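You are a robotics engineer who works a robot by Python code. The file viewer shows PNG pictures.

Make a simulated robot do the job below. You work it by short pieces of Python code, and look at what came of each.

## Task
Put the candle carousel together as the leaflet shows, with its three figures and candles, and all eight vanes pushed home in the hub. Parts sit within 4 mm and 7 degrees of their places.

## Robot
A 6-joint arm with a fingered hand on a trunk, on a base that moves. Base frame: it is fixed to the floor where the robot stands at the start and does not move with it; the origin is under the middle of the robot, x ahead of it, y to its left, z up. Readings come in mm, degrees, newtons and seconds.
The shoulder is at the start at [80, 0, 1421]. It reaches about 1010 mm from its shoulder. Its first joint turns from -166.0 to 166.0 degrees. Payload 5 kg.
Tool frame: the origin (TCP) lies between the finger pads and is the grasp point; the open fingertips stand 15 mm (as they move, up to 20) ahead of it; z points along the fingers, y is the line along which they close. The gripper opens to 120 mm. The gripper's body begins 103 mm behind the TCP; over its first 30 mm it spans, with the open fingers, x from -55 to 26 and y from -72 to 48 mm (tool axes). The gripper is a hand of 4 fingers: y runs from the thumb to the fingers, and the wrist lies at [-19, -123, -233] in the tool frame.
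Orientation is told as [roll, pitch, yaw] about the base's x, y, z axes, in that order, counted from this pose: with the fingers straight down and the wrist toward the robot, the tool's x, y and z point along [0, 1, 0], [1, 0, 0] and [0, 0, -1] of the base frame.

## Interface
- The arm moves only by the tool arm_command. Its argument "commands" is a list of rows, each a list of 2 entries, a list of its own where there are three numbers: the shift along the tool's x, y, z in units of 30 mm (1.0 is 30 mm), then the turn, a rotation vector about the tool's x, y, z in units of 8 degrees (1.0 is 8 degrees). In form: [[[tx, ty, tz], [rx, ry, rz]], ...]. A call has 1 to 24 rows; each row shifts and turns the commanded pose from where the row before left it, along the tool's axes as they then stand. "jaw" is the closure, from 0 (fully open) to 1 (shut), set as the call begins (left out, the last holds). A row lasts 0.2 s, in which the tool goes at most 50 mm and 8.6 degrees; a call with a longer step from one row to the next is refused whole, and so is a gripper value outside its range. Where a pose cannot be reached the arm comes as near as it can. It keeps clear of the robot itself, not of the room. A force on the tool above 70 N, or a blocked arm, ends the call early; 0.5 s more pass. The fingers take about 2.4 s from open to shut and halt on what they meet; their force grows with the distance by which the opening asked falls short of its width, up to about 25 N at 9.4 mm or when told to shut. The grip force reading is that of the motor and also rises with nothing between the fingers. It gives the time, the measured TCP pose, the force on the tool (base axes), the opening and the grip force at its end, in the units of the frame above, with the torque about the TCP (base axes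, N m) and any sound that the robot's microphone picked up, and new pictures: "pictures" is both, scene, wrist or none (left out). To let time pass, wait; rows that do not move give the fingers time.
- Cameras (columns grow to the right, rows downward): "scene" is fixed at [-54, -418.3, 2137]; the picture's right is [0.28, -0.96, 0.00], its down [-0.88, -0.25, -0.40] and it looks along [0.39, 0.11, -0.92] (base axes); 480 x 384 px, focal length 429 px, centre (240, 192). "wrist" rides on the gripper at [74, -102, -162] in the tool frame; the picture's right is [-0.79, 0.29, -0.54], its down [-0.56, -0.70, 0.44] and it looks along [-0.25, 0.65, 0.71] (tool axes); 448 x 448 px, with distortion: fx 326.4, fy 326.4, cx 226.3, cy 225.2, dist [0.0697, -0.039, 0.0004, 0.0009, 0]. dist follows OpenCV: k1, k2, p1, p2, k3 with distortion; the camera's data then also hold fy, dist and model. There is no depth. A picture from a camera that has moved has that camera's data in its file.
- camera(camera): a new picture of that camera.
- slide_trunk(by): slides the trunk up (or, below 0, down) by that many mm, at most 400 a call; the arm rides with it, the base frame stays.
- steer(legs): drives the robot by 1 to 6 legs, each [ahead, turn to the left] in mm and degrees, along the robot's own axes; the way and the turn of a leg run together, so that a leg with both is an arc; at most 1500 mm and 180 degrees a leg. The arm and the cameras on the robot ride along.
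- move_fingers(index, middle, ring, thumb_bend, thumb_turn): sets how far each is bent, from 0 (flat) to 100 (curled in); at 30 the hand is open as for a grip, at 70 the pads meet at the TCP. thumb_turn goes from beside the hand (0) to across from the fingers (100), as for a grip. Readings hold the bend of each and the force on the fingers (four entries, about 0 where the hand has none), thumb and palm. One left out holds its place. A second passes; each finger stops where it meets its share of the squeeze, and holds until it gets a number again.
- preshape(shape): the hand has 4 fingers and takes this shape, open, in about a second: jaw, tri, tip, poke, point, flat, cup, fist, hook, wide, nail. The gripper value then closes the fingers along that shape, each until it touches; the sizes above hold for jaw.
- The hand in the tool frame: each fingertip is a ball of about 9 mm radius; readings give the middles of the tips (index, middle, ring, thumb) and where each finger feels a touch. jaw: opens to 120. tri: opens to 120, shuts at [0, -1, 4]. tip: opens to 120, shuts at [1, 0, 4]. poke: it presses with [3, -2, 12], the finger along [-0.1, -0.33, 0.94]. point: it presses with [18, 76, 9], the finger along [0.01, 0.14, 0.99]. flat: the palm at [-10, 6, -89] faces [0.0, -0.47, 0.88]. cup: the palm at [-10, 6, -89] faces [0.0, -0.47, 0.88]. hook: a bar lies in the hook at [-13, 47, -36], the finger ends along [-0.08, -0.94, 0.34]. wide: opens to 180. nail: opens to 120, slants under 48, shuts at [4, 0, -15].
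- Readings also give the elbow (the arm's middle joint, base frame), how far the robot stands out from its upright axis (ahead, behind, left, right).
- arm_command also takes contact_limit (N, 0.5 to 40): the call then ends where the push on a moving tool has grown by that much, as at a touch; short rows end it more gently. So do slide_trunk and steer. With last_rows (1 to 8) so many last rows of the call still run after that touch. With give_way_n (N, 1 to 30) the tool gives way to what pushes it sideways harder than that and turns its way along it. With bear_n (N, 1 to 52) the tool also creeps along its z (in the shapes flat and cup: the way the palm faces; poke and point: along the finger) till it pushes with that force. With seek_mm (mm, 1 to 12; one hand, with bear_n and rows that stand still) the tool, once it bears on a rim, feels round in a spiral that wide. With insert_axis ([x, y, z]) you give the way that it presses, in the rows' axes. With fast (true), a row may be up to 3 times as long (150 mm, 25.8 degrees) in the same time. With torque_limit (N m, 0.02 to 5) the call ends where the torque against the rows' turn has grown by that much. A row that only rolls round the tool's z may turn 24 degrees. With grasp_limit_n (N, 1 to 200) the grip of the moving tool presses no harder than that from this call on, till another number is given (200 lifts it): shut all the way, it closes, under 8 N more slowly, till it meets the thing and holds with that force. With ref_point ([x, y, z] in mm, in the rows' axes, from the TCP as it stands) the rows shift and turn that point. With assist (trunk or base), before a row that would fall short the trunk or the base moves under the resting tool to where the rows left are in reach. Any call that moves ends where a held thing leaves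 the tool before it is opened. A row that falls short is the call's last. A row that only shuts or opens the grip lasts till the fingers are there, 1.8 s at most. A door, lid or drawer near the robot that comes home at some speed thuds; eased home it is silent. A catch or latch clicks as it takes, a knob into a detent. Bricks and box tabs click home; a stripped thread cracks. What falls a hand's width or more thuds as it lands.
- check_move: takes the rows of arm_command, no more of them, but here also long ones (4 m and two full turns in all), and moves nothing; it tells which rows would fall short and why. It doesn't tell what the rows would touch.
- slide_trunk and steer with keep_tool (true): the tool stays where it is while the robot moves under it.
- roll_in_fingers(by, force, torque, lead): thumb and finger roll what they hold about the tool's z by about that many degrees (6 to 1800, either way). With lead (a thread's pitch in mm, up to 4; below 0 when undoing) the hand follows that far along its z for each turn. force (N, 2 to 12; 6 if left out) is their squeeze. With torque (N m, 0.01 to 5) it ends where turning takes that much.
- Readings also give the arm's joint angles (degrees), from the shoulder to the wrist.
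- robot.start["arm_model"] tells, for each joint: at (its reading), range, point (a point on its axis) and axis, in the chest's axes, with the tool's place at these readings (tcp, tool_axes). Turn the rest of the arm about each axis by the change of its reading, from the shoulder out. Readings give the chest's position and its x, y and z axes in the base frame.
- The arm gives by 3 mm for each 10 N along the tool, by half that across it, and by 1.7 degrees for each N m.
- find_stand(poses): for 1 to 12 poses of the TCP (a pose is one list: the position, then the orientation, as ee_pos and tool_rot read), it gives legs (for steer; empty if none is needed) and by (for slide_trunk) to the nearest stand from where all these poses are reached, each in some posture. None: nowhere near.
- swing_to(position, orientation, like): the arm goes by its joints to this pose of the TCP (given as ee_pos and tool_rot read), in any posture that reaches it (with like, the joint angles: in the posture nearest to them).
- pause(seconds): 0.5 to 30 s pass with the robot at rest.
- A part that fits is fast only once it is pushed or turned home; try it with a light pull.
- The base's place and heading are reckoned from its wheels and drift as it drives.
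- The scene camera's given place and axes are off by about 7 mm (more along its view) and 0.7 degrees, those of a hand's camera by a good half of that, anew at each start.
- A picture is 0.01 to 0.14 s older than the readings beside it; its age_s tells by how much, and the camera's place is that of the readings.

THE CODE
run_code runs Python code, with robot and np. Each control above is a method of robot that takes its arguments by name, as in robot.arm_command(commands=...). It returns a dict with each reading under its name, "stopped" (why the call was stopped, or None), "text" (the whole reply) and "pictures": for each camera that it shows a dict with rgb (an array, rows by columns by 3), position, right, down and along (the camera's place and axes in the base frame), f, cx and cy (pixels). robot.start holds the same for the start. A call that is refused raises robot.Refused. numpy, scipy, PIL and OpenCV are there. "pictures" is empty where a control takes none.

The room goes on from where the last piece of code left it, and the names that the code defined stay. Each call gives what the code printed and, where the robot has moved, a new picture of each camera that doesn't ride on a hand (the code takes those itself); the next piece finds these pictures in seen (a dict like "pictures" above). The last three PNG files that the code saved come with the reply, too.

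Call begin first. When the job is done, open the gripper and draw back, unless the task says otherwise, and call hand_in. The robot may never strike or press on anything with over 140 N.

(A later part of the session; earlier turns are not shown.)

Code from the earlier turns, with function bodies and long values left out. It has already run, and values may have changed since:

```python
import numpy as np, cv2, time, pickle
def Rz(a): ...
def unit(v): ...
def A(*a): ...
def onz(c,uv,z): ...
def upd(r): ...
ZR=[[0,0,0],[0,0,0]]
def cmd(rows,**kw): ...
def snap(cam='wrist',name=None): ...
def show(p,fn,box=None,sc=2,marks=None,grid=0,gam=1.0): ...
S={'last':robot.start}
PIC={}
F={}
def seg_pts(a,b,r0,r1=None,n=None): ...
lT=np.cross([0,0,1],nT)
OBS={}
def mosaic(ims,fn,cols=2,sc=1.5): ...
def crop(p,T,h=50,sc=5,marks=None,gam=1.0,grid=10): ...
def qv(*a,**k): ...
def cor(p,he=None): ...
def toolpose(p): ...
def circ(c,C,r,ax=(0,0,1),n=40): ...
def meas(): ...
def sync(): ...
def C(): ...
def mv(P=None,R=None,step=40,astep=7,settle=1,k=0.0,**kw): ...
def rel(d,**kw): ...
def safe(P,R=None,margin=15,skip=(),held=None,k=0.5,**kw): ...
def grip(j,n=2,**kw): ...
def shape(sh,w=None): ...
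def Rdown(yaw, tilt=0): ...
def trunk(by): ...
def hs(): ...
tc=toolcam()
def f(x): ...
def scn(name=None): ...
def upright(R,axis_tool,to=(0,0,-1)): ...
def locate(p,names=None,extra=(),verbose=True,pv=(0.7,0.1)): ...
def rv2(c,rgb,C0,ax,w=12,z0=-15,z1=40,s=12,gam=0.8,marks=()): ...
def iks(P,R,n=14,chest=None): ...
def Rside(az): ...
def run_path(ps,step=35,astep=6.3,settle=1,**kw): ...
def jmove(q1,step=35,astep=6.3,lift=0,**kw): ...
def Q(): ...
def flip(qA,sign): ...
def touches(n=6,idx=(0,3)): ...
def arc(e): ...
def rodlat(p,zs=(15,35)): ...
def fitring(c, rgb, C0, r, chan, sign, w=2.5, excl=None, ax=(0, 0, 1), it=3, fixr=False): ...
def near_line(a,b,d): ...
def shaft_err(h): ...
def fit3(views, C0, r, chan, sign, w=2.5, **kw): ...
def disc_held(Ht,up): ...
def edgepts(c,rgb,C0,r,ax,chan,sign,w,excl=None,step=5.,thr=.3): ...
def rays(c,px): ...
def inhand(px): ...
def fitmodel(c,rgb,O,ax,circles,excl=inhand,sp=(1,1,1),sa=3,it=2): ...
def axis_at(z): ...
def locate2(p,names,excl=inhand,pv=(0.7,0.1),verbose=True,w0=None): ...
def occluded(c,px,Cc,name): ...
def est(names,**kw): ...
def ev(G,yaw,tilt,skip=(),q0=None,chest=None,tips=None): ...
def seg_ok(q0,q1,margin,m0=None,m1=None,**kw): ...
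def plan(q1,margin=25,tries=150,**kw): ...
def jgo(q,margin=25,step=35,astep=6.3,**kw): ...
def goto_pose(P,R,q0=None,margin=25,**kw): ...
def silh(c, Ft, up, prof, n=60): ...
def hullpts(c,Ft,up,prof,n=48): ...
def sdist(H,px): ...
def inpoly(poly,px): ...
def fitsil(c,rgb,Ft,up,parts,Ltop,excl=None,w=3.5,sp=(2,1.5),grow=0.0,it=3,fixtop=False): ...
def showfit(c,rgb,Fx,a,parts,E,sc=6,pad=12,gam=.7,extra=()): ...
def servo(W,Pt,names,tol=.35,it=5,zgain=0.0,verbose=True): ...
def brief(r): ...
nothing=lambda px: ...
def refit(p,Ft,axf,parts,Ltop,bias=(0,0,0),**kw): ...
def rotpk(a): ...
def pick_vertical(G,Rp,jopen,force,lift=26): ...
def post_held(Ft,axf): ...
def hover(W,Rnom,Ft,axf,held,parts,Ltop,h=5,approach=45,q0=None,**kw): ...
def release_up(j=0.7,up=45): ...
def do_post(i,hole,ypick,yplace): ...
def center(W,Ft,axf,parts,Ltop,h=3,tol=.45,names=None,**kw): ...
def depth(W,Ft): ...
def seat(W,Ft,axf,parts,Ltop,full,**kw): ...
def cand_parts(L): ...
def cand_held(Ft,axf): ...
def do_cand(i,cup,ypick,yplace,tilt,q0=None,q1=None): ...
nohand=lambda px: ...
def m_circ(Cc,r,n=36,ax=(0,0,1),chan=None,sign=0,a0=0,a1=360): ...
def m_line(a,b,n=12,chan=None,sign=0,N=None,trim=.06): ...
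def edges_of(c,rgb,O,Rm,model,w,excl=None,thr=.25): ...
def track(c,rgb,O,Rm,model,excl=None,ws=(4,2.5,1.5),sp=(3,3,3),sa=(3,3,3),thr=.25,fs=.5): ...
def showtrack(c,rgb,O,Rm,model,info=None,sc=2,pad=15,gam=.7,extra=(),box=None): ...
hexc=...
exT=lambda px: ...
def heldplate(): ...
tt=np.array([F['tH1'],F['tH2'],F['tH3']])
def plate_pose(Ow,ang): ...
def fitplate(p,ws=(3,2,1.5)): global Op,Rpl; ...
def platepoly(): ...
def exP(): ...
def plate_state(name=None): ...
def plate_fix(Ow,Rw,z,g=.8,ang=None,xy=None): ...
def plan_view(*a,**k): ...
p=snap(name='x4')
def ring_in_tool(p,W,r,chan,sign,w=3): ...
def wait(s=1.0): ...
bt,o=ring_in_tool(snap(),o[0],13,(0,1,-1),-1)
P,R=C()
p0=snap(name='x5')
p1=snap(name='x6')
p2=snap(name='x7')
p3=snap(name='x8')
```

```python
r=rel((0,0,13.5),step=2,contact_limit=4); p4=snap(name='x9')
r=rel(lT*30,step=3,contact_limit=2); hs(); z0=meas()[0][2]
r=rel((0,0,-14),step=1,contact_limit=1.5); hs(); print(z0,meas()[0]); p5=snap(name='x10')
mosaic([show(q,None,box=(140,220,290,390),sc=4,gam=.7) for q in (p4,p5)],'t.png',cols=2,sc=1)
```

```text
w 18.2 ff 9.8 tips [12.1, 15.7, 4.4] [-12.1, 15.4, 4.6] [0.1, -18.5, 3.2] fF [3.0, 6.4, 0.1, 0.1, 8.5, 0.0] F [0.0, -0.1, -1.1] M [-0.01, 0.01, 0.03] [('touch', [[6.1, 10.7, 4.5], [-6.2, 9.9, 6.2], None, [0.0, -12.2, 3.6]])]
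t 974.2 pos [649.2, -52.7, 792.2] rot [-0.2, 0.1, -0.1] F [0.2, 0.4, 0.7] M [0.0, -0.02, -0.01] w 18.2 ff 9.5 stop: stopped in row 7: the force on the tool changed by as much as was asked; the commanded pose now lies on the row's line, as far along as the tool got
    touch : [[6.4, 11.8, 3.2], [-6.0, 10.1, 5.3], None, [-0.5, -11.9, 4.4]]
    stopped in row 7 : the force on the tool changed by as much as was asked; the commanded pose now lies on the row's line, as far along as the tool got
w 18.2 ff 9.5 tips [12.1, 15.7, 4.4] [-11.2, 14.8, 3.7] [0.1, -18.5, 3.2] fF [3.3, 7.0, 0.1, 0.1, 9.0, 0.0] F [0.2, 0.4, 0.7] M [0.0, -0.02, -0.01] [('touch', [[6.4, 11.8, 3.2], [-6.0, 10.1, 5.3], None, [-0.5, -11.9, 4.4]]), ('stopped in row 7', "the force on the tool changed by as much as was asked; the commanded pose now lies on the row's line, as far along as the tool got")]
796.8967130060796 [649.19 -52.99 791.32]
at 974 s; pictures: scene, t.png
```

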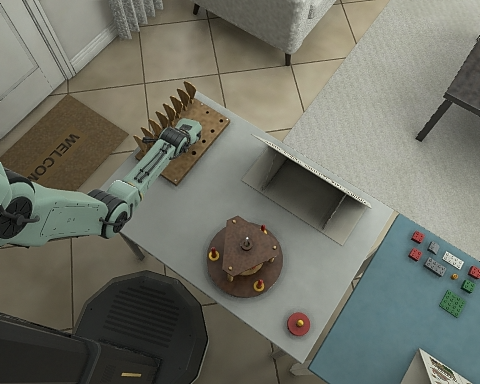

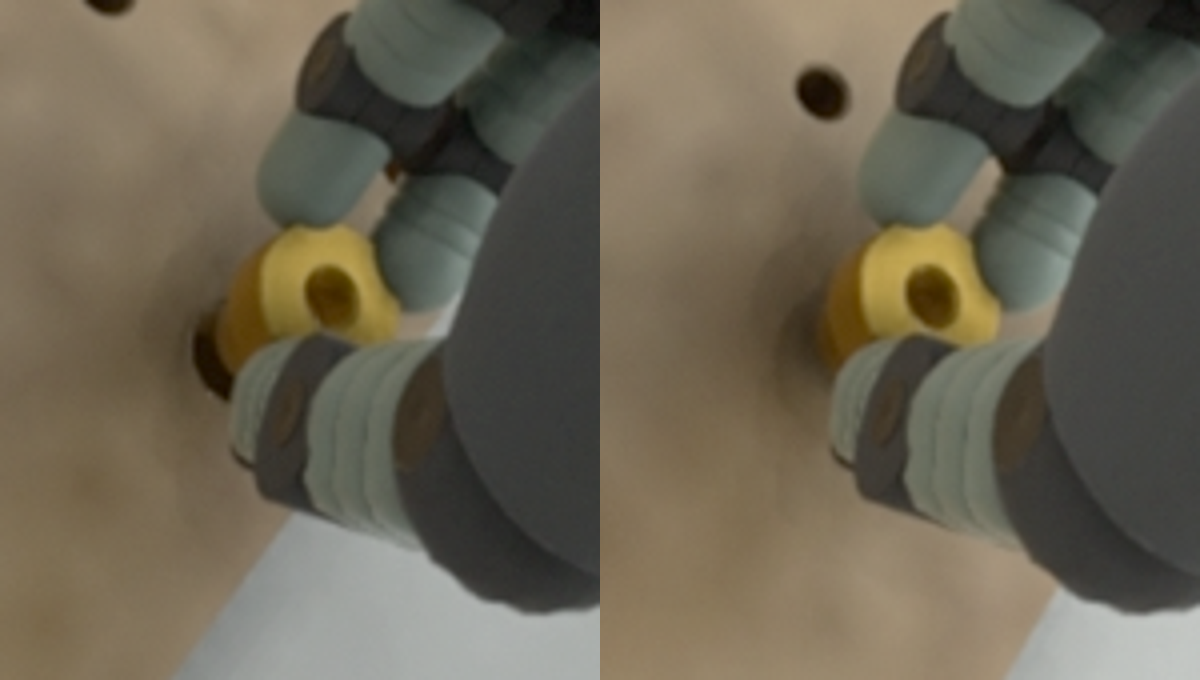

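```python
grip(1-26/120.,n=3); wait(.6); grip(1-36/120.); wait(.6); hs()
W2=A(*(F['W']+lT*30)[:2],786.7)
p=snap(name='x11'); bt,o=ring_in_tool(p,W2,13,(0,1,-1),-1); print(bt,o); W2=o[0]
P,R=C(); mv(P+R@A((bt[0]+.3)*.8,(bt[1]-.3)*.8,bt[2]+.5),step=1.5,contact_limit=2); wait(.5)
p0=snap(name='x12'); bt,o=ring_in_tool(p0,W2,13,(0,1,-1),-1); print(bt,o)
mosaic([show(q,None,box=(140,220,290,390),sc=4,gam=.7) for q in (p,p0)],'t.png',cols=2,sc=1)
```

```text
w 36.7 ff 0.0 tips [12.7, 27.1, 4.7] [-10.9, 26.7, 4.2] [-0.2, -28.1, 2.8] fF [0.0, 0.0, 0.0, 0.0, 0.0, 0.0] F [0.1, 0.2, 0.3] M [-0.02, 0.0, 0.0] [('mean force', [0.35, 0.24, -0.13])]
[-1.53  2.21  5.6 ] (array([652.39, -54.83, 786.7 ]), np.float64(12.950055454884053), 48)
[ 0.82 -0.67 -1.65] (array([650.92, -55.23, 786.7 ]), np.float64(12.821396800402054), 37)
at 980 s; pictures: scene, t.png
```

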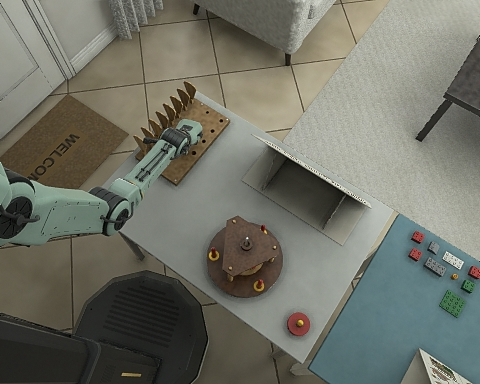

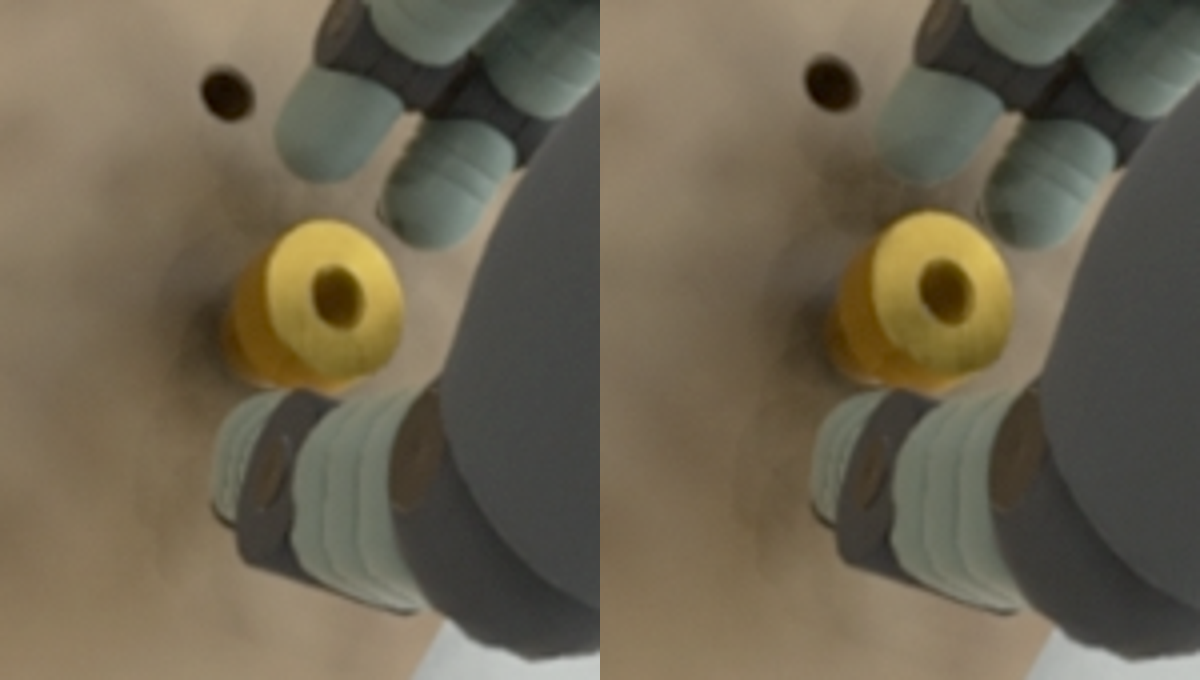

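```python
rel((0,0,0.6),step=1); wait(.5); p0=snap(name='x12'); 
MB=[m_circ(A(0,0,0),13,48),m_circ(A(0,0,0),4.9,24,chan=(1,1,0),sign=1)]
Rb=np.diag([1,-1,-1.])
Ob,Rb1,inf=track(tc,p0['rgb'],A(0.8,-.6,-1),Rb,MB,None,ws=(3,2,1.5),sp=(2,2,1.0),sa=(.3,.3,.01)); print(Ob,inf['med'],inf['n'],meas()[0])
grip(1.0,n=3,grasp_limit_n=10); wait(1.5); T=touches(3,(0,1,3)); p1=snap(name='x13')
r=rel((0,0,20),step=3,contact_limit=5); T=touches(3,(0,1,3)); p2=snap(name='x14')
mosaic([showtrack(tc,p0['rgb'],Ob,Rb1,MB,inf,sc=7,box=(180,250,260,330))]+[showtrack(tc,q['rgb'],Ob,Rb1,MB,None,sc=7,box=(180,250,260,330)) for q in (p1,p2)],'t.png',cols=3,sc=1)
```

```text
[ 0.45 -0.29 -0.59] 0.269132772238337 (68, 72) [651.82 -54.73 786.6 ]
touch [[7.6, 11.9, 5.1], [-6.9, 8.3, 4.0], [0.7, -11.6, 2.9]] tips [[10.5, 17.6, 5.0], [-12.7, 13.5, 4.1], [-0.2, -19.4, 3.0]] w 17.6 fF [4.8, 3.2, 0.1, 0.1, 7.9, 0.0] Fm [ 0.09  0.08 -0.12]
touch [[8.0, 12.0, 4.7], [-6.5, 8.5, 3.7], [0.2, -11.3, 3.0]] tips [[11.1, 17.3, 4.5], [-12.5, 13.9, 4.1], [-1.0, -19.0, 3.2]] w 17.9 fF [5.8, 2.9, 0.0, 0.0, 8.5, 0.0] Fm [ 0.07  0.17 -0.62]
at 989 s; pictures: scene, t.png
```

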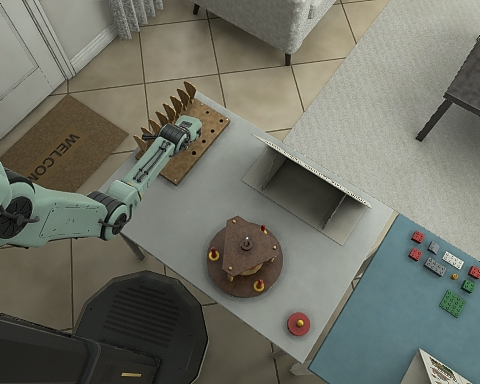

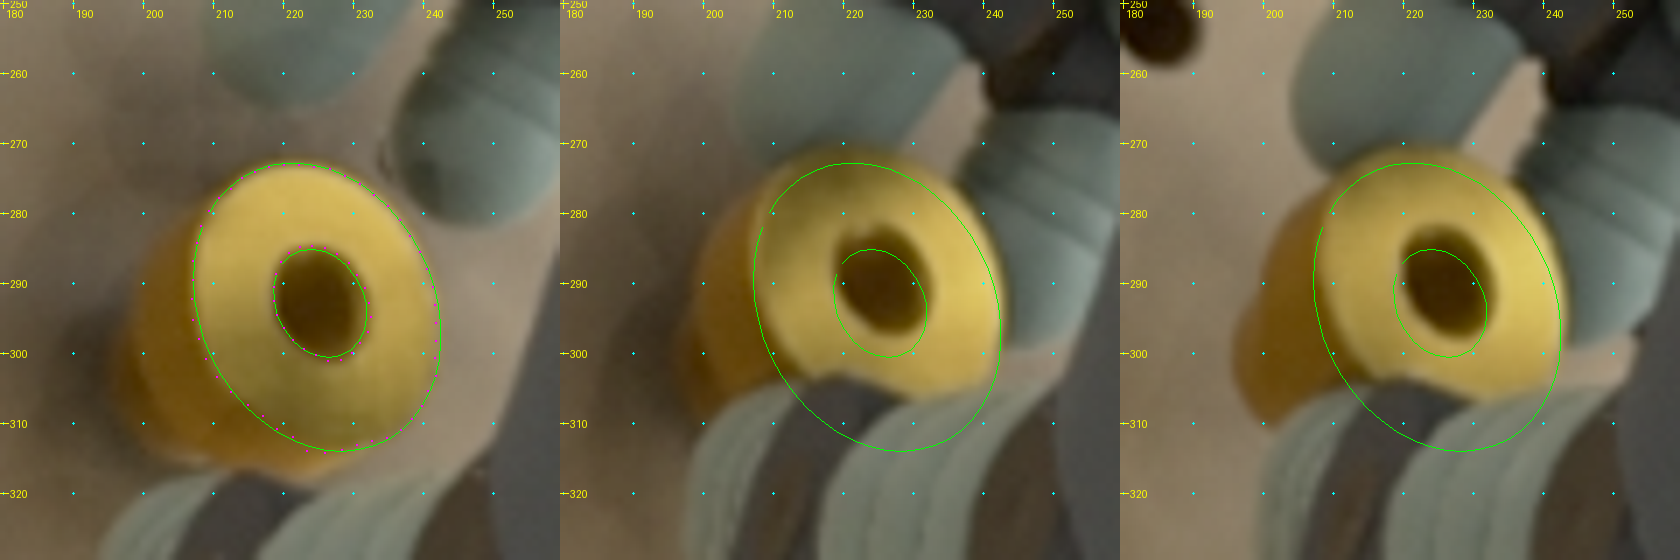

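```python
THB=np.array([(448,150),(300,200),(252,262),(250,302),(232,304),(218,300),(205,303),(197,316),(192,335),(205,355),(250,372),(280,385),(448,405)],np.float32)
exB=lambda px:inpoly(THB,px)
def arcdir(O,Rm,z):
    # direction (deg, part frame) toward the camera
    v=Rm.T@(tc['position']-O); return np.degrees(np.arctan2(v[1],v[0]))
def bushmodel(O,Rm):
    a=arcdir(O,Rm,0)
    return [m_circ(A(0,0,0),13,48),m_circ(A(0,0,0),4.9,24,chan=(1,1,0),sign=1),m_circ(A(0,0,-23.3),8,14,a0=a-75,a1=a+20,chan=(0,0,1),sign=1),m_circ(A(0,0,-10),13,8,a0=a-80,a1=a-40,chan=(0,0,1),sign=1)]
def fitbush(p,ws=(3,2,1.5),sa=2):
    global Ob,Rb1
    MBf=bushmodel(Ob,Rb1); Ob,Rb1,inf=track(tc,p['rgb'],Ob,Rb1,MBf,exB,ws=ws,sp=(2,2,.3),sa=(sa,sa,.01))
    print('bush',Ob,np.degrees(Rb1[:2,2]),'foot',Ob+Rb1@A(0,0,-24),'mid',Ob+Rb1@A(0,0,-4.6),round(inf['med'],2),inf['n'],inf['cov'][3:5]); inf['M']=MBf; return inf
Ob0=Ob.copy(); Rb0=Rb1.copy()
inf0=fitbush(p0); im0=showtrack(tc,p0['rgb'],Ob,Rb1,inf0['M'],inf0,sc=8,box=(185,260,255,325))
inf=fitbush(p2,(4,3,2,1.5)); inf=fitbush(p2)
mosaic([im0,showtrack(tc,p2['rgb'],Ob,Rb1,inf['M'],inf,sc=8,box=(185,260,255,325))],'t.png',sc=1)
```

```text
bush [ 0.29 -0.22 -0.44] [ 1.99 -0.77] foot [-0.54  0.11 23.54] mid [ 0.13 -0.15  4.16] 0.32 (66, 76) [0.79 0.53]
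bush [ 1.81  0.02 -3.56] [-0.79  2.9 ] foot [ 2.14 -1.19 20.4 ] mid [ 1.87 -0.21  1.03] 0.28 (77, 80) [0.61 0.47]
bush [ 1.83 -0.   -3.62] [-0.81  2.98] foot [ 2.17 -1.25 20.35] mid [ 1.89 -0.24  0.98] 0.28 (77, 80) [0.58 0.45]
at 989 s; pictures: t.png
```

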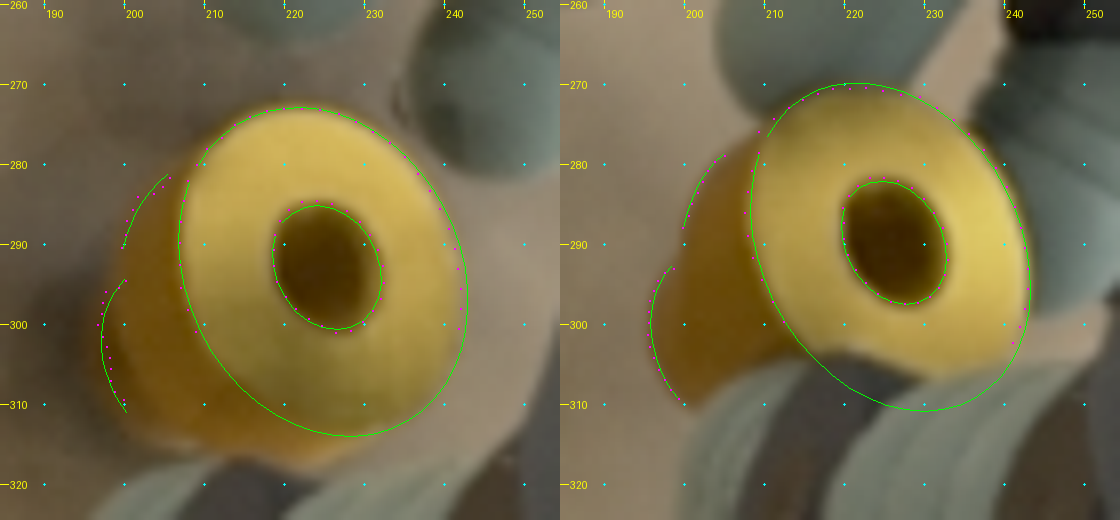

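```python
def fitbush(p,ws=(3,2,1.5),sa=2,z=-1.7):
    global Ob,Rb1
    v=Ob-tc['position']; Ob=Ob+v*(z-Ob[2])/v[2]
    MBf=bushmodel(Ob,Rb1); Ob,Rb1,inf=track(tc,p['rgb'],Ob,Rb1,MBf,exB,ws=ws,sp=(2,2,.02),sa=(sa,sa,.01))
    print('bush',Ob,np.degrees(Rb1[:2,2]),'foot',Ob+Rb1@A(0,0,-24),round(inf['med'],2),inf['n']); inf['M']=MBf; return inf
fitbush(p2)
OBS.pop('bush',None)
HB=seg_pts(Ob,Ob+Rb1@A(0,0,-18),13,8)
safe(C()[0]+A(0,0,60),margin=3,held=HB,step=15)
Rn=upright(Rdown(-20,0),-Rb1[:,2]); Ft=Ob+Rb1@A(0,0,-24)
goto_pose(F['tS']+A(0,0,12)+Rn@A(-30,15,0)-Rn@Ft,Rn,held=HB,step=25,astep=4,margin=20); wait(.6); hs()
p=snap(name='x15'); inf=fitbush(p); c=cor(p)
PO=A(313.2,-366.3,906.1); PR=Rz(41.6)
show(p,'w.png',sc=2.2,marks=[circ(c,F[k],17) for k in ('C1','C2','C3')]+[circ(c,t,4) for t in tt]+[circ(c,F['tS'],4),circ(c,PO+A(0,0,16),16.7)])
```

```text
bush [ 1.04  1.18 -1.71] [-0.99  2.88] foot [ 1.46 -0.03 22.26] 0.3 (77, 80)
w 16.1 ff 9.9 tips [12.2, 16.7, 3.4] [-12.5, 13.9, 4.1] [-0.4, -19.7, 2.1] fF [5.8, 3.6, 0.0, 0.0, 8.3, 0.0] F [-1.0, 0.6, -1.0] M [0.0, 0.01, 0.0] [('mean force', [0.11, 0.0, -0.88]), ('touch', [[7.6, 11.7, 4.5], [-6.9, 9.2, 3.4], None, [-0.4, -11.5, 2.9]])]
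bush [ 1.15  1.1  -1.71] [-0.58  1.48] foot [ 1.39  0.48 22.28] 0.2 (76, 80)
at 998 s; pictures: scene, w.png
```

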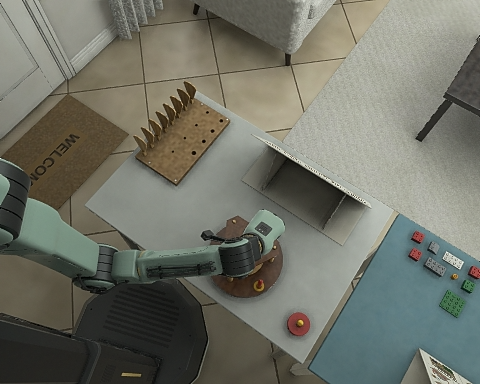

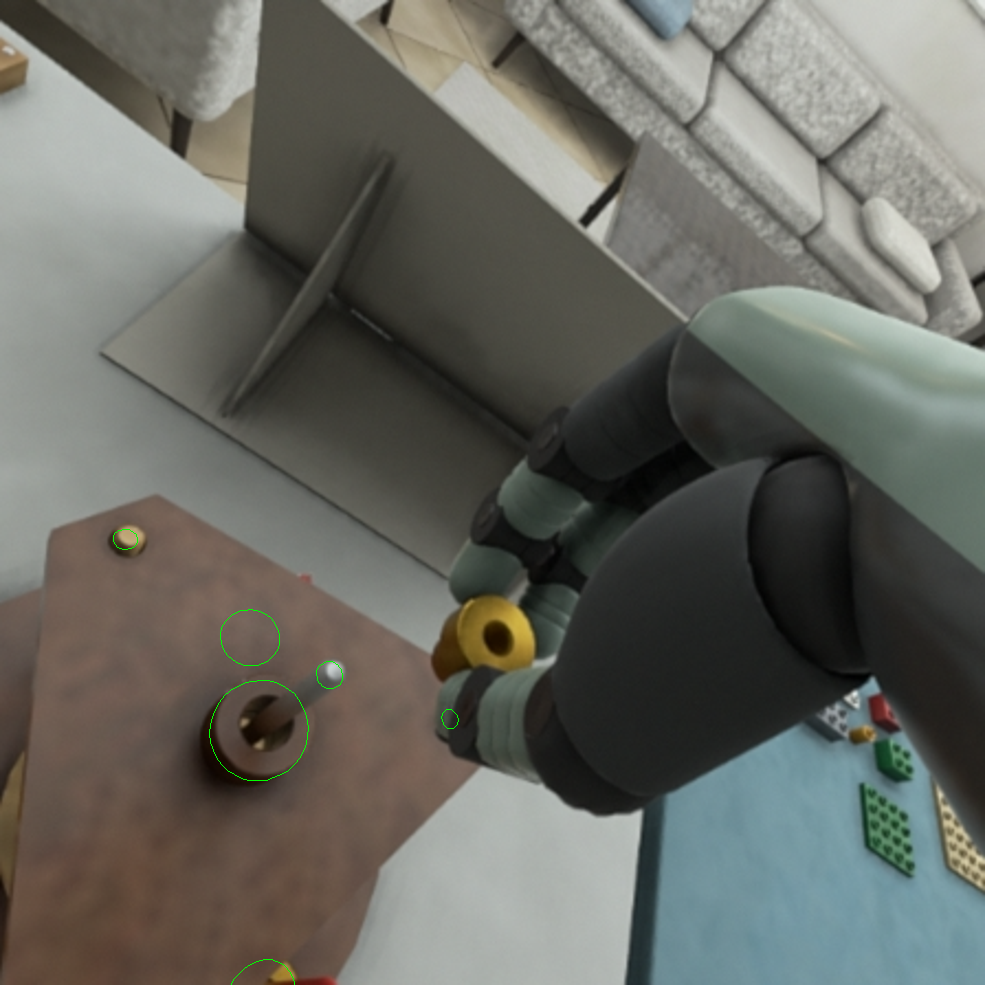

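```python
MPW=[m_line(hexc[i],hexc[(i+1)%6],8 if i%2==0 else 16,N=unit(np.cross(hexc[(i+1)%6]-hexc[i],[0,0,1]))) for i in range(6)]+[m_circ(A(0,0,16),8.7,30),m_circ(A(0,0,16),16.9,36)]+[m_circ(Rz(a)@A(84,0,6),4.1,14,chan=(1,1,0),sign=-1) for a in (0,120,240)]
HTB=np.array([(448,150),(350,125),(305,140),(300,155),(250,175),(226,205),(203,250),(205,272),(194,295),(192,335),(205,355),(250,372),(275,385),(300,376),(395,317),(448,407)],np.float32)
exH=lambda px:inpoly(HTB,px)
def locplate(p,excl=exH,model=None,verbose=True,ws=(4,2.5,1.5)):
    P,R=toolpose(p); O=R.T@(PO-P); Rm=R.T@PR
    O2,Rm2,inf=track(tc,p['rgb'],O,Rm,model or MPW,excl,ws=ws,sp=(1,1,.15),sa=(.03,.03,.1),fs=1.0)
    c=cor(p); R2=PR@Rm2.T; P2=PO-R2@O2; c['P']=P2; c['R']=R2
    c.update(position=P2+R2@tc['position'],right=R2@tc['right'],down=R2@tc['down'],along=R2@tc['along']); c['inf']=inf
    if verbose: print('locplate',inf['x'],round(inf['med'],2),inf['n'],'dP',P2-P)
    return c
c=locplate(p); c12=locplate(PIC['w12'])
ims=[crop(cc,F['tS'],h=14,sc=14,marks=[circ(cc,F['tS'],3.2),circ(cc,F['tS']-A(0,0,1),4)],grid=2) for cc in (c,c12)]
mosaic(ims+[showtrack(c,p['rgb'],PO,PR,MPW,c['inf'],sc=2)],'t.png',cols=3,sc=1)
```

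```text
locplate [ 0.3  -1.35  2.22  0.01  0.    0.03] 0.4 (92, 124) dP [-1.15  0.81 -2.22]
locplate [-0.07 -1.31  1.36  0.01  0.01  0.1 ] 0.49 (119, 162) dP [-0.84  1.02 -1.36]
at 998 s; pictures: t.png
```

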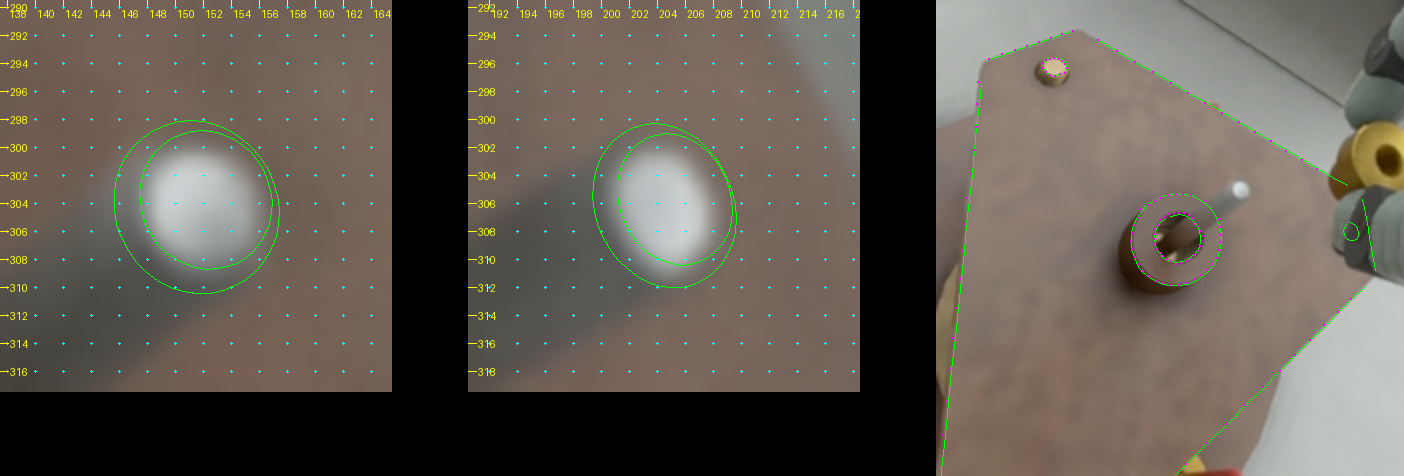

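```python
STP=onz(c,(151.7,304.3),979.6); print(STP)
def bush_err(W,name=None):
    p=snap(name=name); fitbush(p); c=locplate(p,verbose=False); Ft=Ob+Rb1@A(0,0,-24); e=W-(c['P']+c['R']@Ft); print('  err',e,'axis',np.degrees((c['R']@Rb1)[:2,2]),c['inf']['n']); return c,e
Ft=Ob+Rb1@A(0,0,-24); Rn=upright(Rdown(-20,0),-Rb1[:,2])
mv(STP+A(0,0,8)+A(1.1,-.8,2)-Rn@Ft,Rn,step=8,astep=1); wait(.5)
for i in range(5):
    c,e=bush_err(STP+A(0,0,3))
    if np.linalg.norm(e[:2])<.35 and abs(e[2])<1.5: break
    rel(e*A(.85,.85,.8),step=3,settle=2,contact_limit=2)
show(c,'w.png',box=(130,230,290,390),sc=5,marks=[circ(c,STP,4),circ(c,PO+A(0,0,16),8.7)])
```

```text
[ 313.19 -365.79  979.6 ]
bush [ 1.09  1.09 -1.7 ] [-1.05  1.46] foot [ 1.53  0.48 22.29] 0.22 (74, 80)
  err [-0.47 -0.47 -6.16] axis [-0.19 -0.02] (92, 125)
bush [ 1.08  1.09 -1.7 ] [-1.05  1.05] foot [ 1.52  0.65 22.29] 0.24 (74, 80)
  err [0.35 0.53 0.02] axis [-0.7   0.04] (93, 123)
bush [ 1.05  1.55 -1.69] [-0.73  2.26] foot [ 1.36  0.6  22.29] 0.2 (72, 80)
  err [ 0.53  0.62 -0.01] axis [ 0.56 -0.06] (85, 123)
bush [ 1.06  1.72 -1.69] [-0.55  3.35] foot [ 1.29  0.31 22.26] 0.23 (72, 80)
  err [-0.66  0.08 -0.84] axis [ 1.77 -0.37] (86, 120)
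bush [ 0.82  1.68 -1.7 ] [-0.82  3.06] foot [ 1.16  0.39 22.26] 0.18 (73, 80)
  err [ 0.06 -0.16  0.44] axis [ 1.25 -0.47] (83, 120)
at 1003 s; pictures: scene, w.png
```

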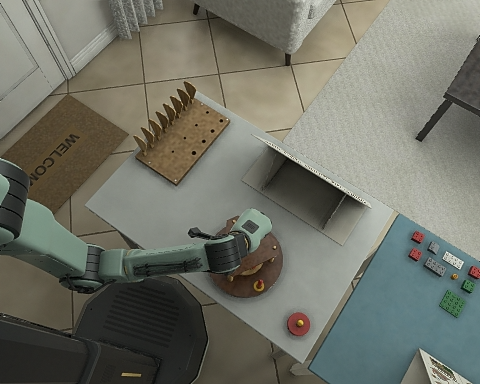

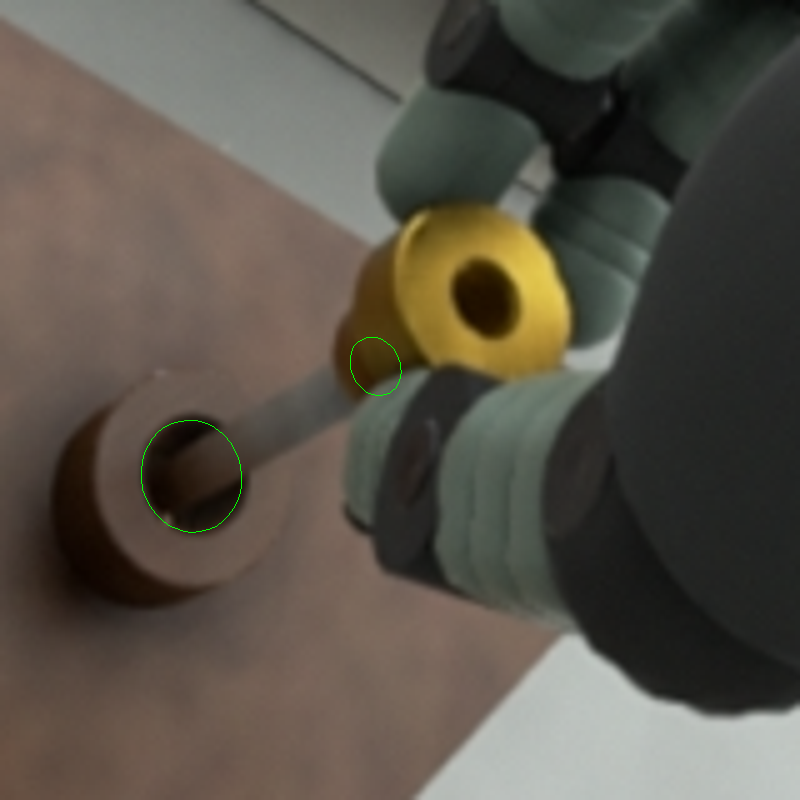

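```python
r=rel((0,0,-14),step=1,contact_limit=1.5); hs(); c,e=bush_err(STP)
if not r.get('bad'):
    r=rel((0,0,-20),step=2,contact_limit=2); c,e=bush_err(STP)
    if not r.get('bad'):
        W=PO+A(0,0,16+3); c,e=bush_err(W); r=rel(e*A(.7,.7,1),step=2,contact_limit=2); hs(); c,e=bush_err(W)
show(c,'w.png',box=(130,220,310,390),sc=5,marks=[circ(c,STP,4),circ(c,PO+A(0,0,16),8.7)],gam=.8)
```

```text
w 17.8 ff 9.5 tips [10.9, 18.4, 4.6] [-12.5, 13.9, 4.1] [-0.4, -19.7, 2.1] fF [6.3, 4.6, 0.1, 0.0, 8.6, 0.0] F [-0.5, 0.1, -1.0] M [0.03, -0.02, -0.01] [('touch', [[6.6, 13.4, 3.3], [-6.9, 9.7, 4.1], None, [-0.2, -11.1, 2.9]])]
bush [ 0.83  1.68 -1.7 ] [-0.61  3.18] foot [ 1.09  0.34 22.26] 0.25 (71, 80)
  err [-0.24  0.63 10.97] axis [ 1.49 -0.34] (84, 118)
bush [ 1.01  1.51 -1.71] [0.09 2.51] foot [ 0.97  0.46 22.27] 0.33 (65, 80)
  err [ 1.1   1.06 31.16] axis [1.12 0.56] (72, 101)
bush [ 1.02  1.53 -1.7 ] [0.12 2.54] foot [ 0.97  0.46 22.28] 0.33 (67, 80)
  err [  1.09   0.53 -23.33] axis [1.15 0.58] (71, 101)
w 17.8 ff 10.2 tips [10.9, 18.4, 4.6] [-12.5, 13.9, 4.1] [-0.4, -19.7, 2.1] fF [6.2, 4.7, 0.1, 0.0, 8.6, 0.0] F [-0.1, 0.2, -0.4] M [0.01, -0.02, 0.03] [('touch', [[6.8, 13.0, 4.2], [-7.1, 8.9, 3.9], None, [0.3, -10.7, 3.2]])]
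bush [ 1.34  1.08 -1.72] [-2.55  3.  ] foot [ 2.41 -0.17 22.22] 0.51 (49, 77)
  err [-0.49 -2.01  0.21] axis [ 0.69 -2.08] (59, 67)
at 1011 s; pictures: scene, w.png
```

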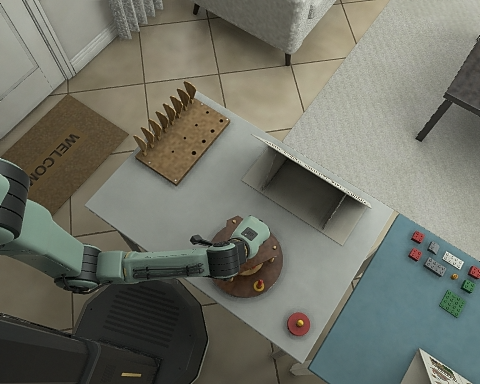

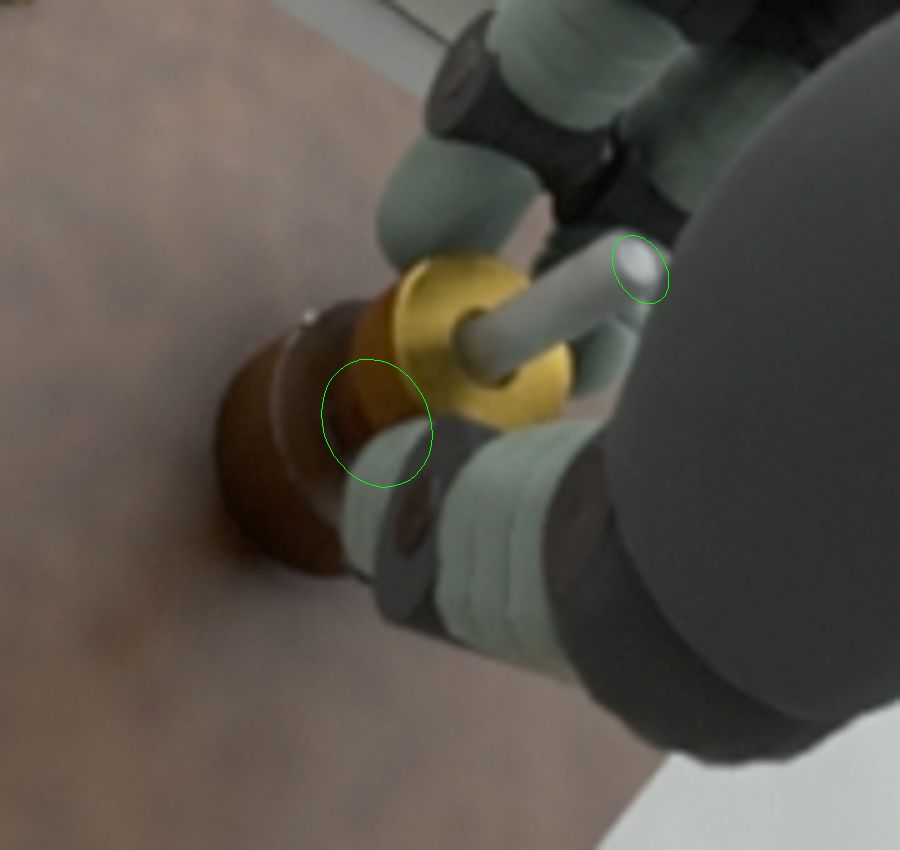

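```python
r=rel((-.4,-.3,-20),step=1,contact_limit=2); hs()
p=snap(name='x16'); c=locplate(p); print('flange top',c['P']+c['R']@Ob,'target',PO[2]+26)
show(c,'w.png',box=(130,220,310,390),sc=5,marks=[circ(c,STP,4),circ(c,PO+A(0,0,26),13)],gam=.8)
```

```text
t 1014.8 pos [313.5, -366.3, 936.6] rot [-0.9, -1.8, -20.0] F [0.8, 0.1, 1.0] M [-0.01, -0.06, -0.01] w 17.9 ff 9.8 stop: stopped in row 14: the force on the tool changed by as much as was asked; the commanded pose now lies on the row's line, as far along as the tool got
    touch : [[8.1, 13.0, 4.0], [-8.2, 8.8, 6.1], None, [0.1, -10.1, 3.3]]
    stopped in row 14 : the force on the tool changed by as much as was asked; the commanded pose now lies on the row's line, as far along as the tool got
w 17.9 ff 9.8 tips [10.9, 18.4, 4.6] [-12.5, 13.9, 4.1] [-0.4, -19.7, 2.1] fF [6.1, 6.1, 0.1, 0.0, 8.7, 0.0] F [0.8, 0.1, 1.0] M [-0.01, -0.06, -0.01] [('touch', [[8.1, 13.0, 4.0], [-8.2, 8.8, 6.1], None, [0.1, -10.1, 3.3]]), ('stopped in row 14', "the force on the tool changed by as much as was asked; the commanded pose now lies on the row's line, as far along as the tool got")]
locplate [ 0.69 -1.5   2.05  0.   -0.    0.01] 0.29 (51, 63) dP [-1.51  0.67 -2.05]
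flange top [ 313.92 -365.69  937.73] target 932.1
at 1015 s; pictures: scene, w.png
```

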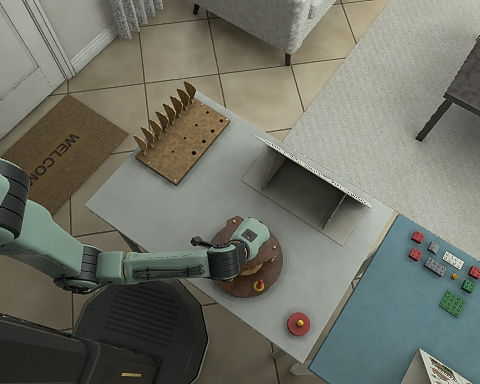

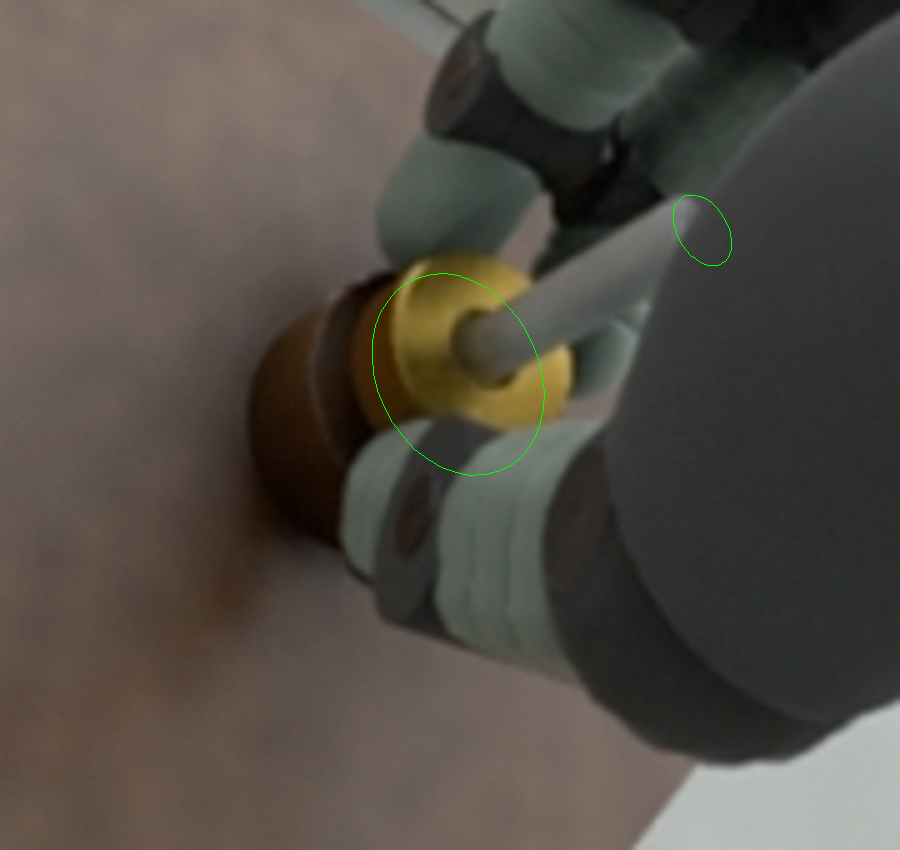

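```python
rel((0,0,.4)); grip(1-28/120.,n=3); wait(.8); grip(1-46/120.); wait(.6); hs()
p=snap(name='x17'); c=locplate(p)
a=show(c,None,box=(130,220,310,390),sc=4,marks=[circ(c,PO+A(0,0,26),13)],gam=.8)
r=rel((0,0,75),step=8,contact_limit=3); p=snap(name='x18'); c=locplate(p)
b=show(c,None,box=(110,230,290,400),sc=4,marks=[circ(c,STP,4),circ(c,PO+A(0,0,26),13)],gam=.8)
mosaic([a,b],'t.png',sc=1)
```

```text
w 43.6 ff 0.0 tips [11.0, 33.0, 4.3] [-10.6, 32.0, 5.1] [0.0, -32.6, 4.7] fF [0.0, 0.0, 0.0, 0.1, 0.0, 0.1] F [-0.5, -0.6, -0.8] M [0.01, -0.01, -0.01] [('mean force', [-0.09, 0.08, 0.09])]
locplate [ 0.05 -0.28  0.08  0.   -0.    0.02] 0.32 (53, 63) dP [-0.22  0.18 -0.08]
locplate [ 1.11 -1.19  2.21  0.   -0.   -0.01] 0.37 (90, 123) dP [-1.62  0.16 -2.21]
at 1023 s; pictures: scene, t.png
```

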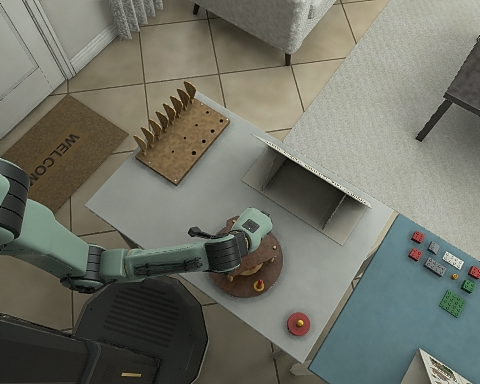

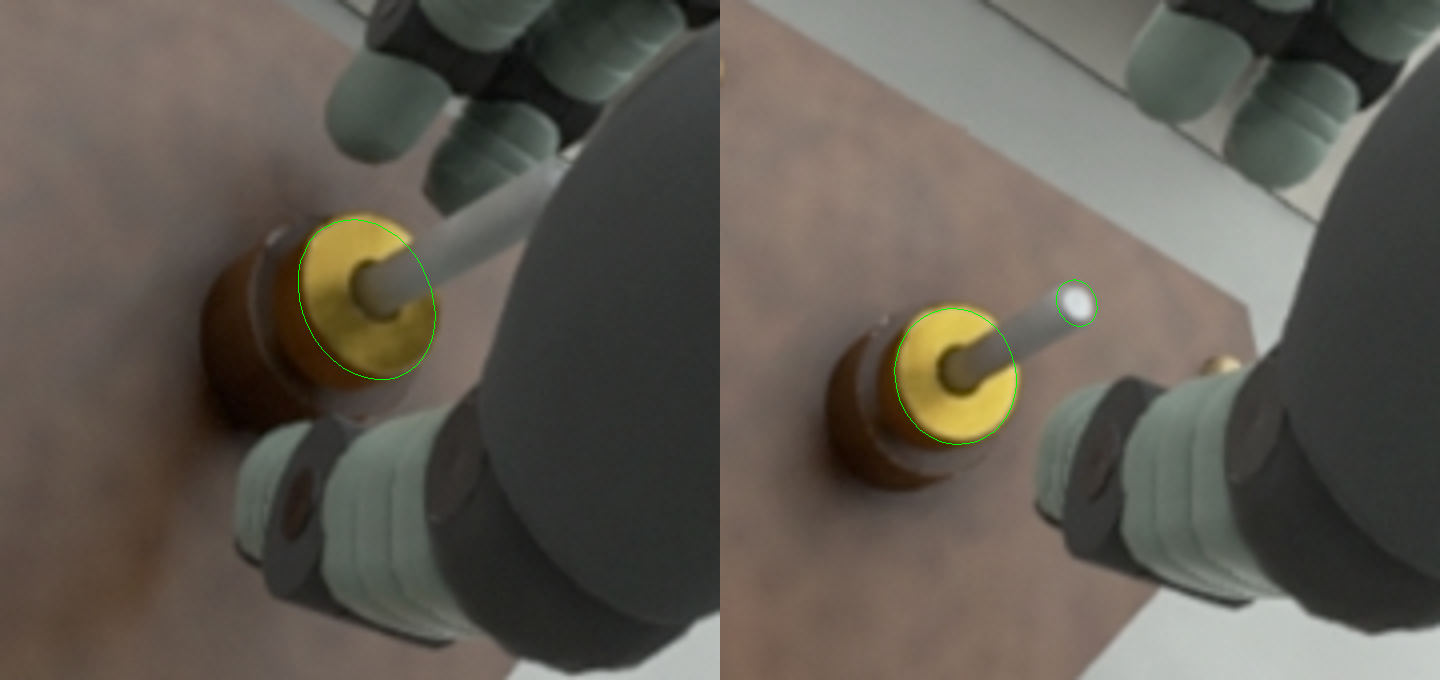

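```python
OBS['bush']=('cyl',A(313.4,-366.4,900),13,920,933)
safe(C()[0]+A(0,0,25),margin=5); shape('flat')
T=A(161.5,-584.5,760); ims=[]
for nm,az,el,d in (('y1',180,15,170),('y2',130,20,180),('y3',230,25,180),('y4',170,60,200),('y5',100,40,200)):
    cs=plan_view(T,az,el,d,uvs=((140,280),(110,330),(170,330),(130,200),(100,130)))
    print(nm,[x[1:] for x in cs[:1]])
```

```text
y1 []
y2 []
y3 []
y4 []
y5 [(array([  82.39,   17.14,    0.  ,   50.65,   29.27,  -27.64, -112.15]), (140, 280), 270, (29.2, 'table', 'f0'))]
at 1025 s; pictures: scene
```

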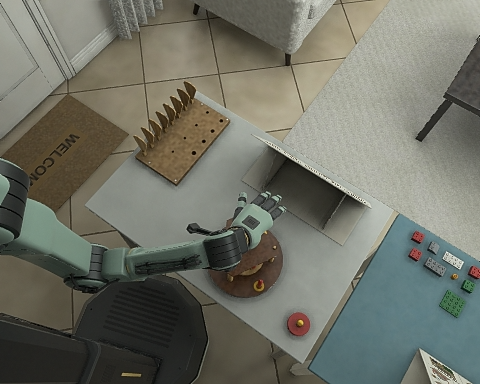

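```python
ims=[]
for nm,az,el,d in (('y5',100,40,200),('y2',140,22,230),('y1',190,20,230),('y4',180,55,240)):
    try: p=qv(nm,T,az,el,d,uvs=((140,280),(110,330),(170,360),(130,200),(100,130)))
    except Exception as e: print(nm,e); continue
    if p is not None: ims.append(p)
mosaic([crop(cor(p),T+A(0,0,5),h=75,sc=4.5,gam=.7) for p in ims],'t.png',cols=2,sc=1)
```

```text
y5 (array([  82.39,   17.14,    0.  ,   50.65,   29.27,  -27.64, -112.15]), (140, 280), 270, (29.2, 'table', 'f0')) None
y2 no view None
y1 no view None
y4 no view None
at 1028 s; pictures: scene, t.png
```

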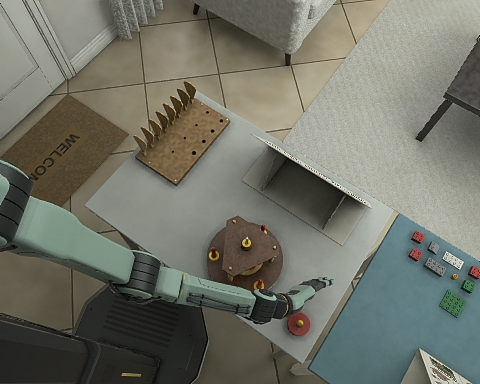

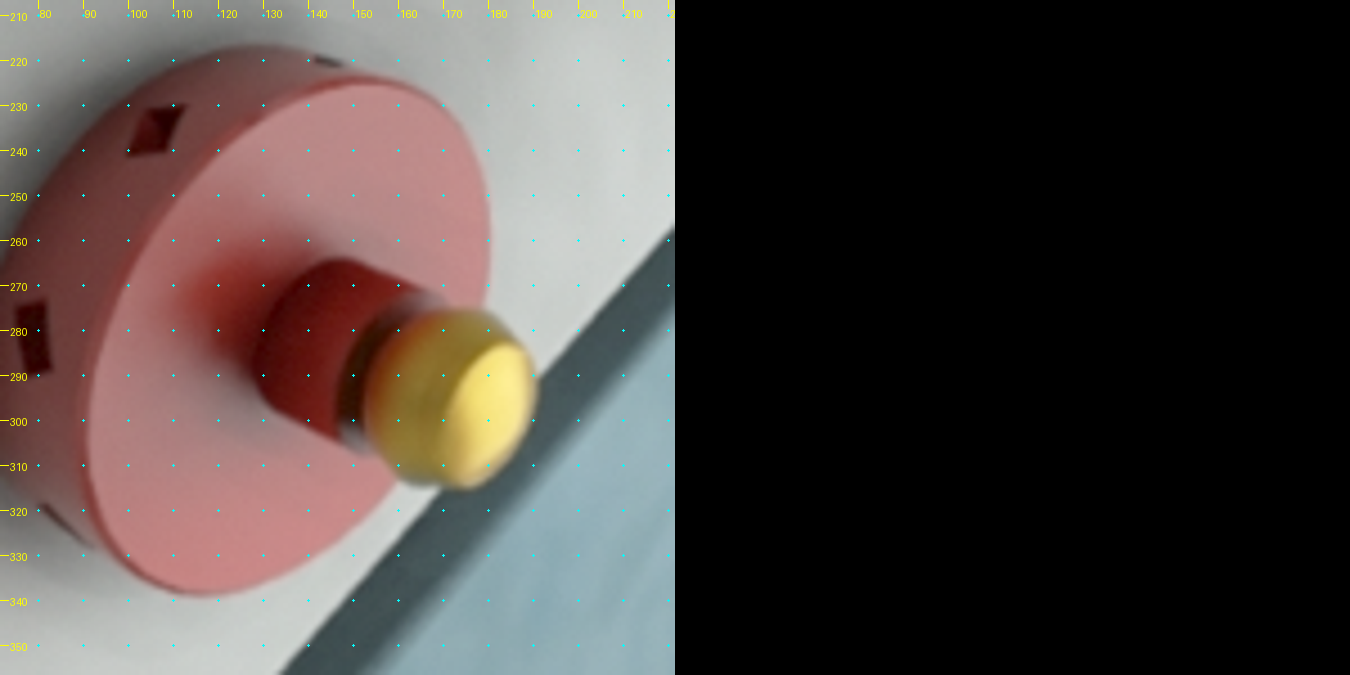

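```python
p=PIC['y5']; c=cor(p)
HC=A(161.5,-584.5,762)
for z in (760,762,764):
    print(fitring(c,c['rgb'],A(*HC[:2],z),33,(1,-1,0),-1,w=5))
vs=[cor(PIC[n]) for n in ('y5','tr1','l1','l3','u1')]
ims=[]
for cc in vs[:4]:
    ims.append(rv2(cc,cc['rgb'],A(*HC[:2],741.7),(0,0,1),w=45,z0=-35,z1=85,s=5,gam=.7,marks=[circ(cc,A(*HC[:2],741.7),34),circ(cc,A(*HC[:2],763.7),34)])[0])
mosaic(ims,'t.png',cols=4,sc=1)
```

```text
(array([ 161.35, -585.35,  760.  ]), np.float64(35.08153022151684), 54)
(array([ 160.91, -582.99,  762.  ]), np.float64(34.542133647227985), 54)
(array([ 160.48, -580.64,  764.  ]), np.float64(34.00930863571729), 55)
at 1028 s; pictures: t.png
```

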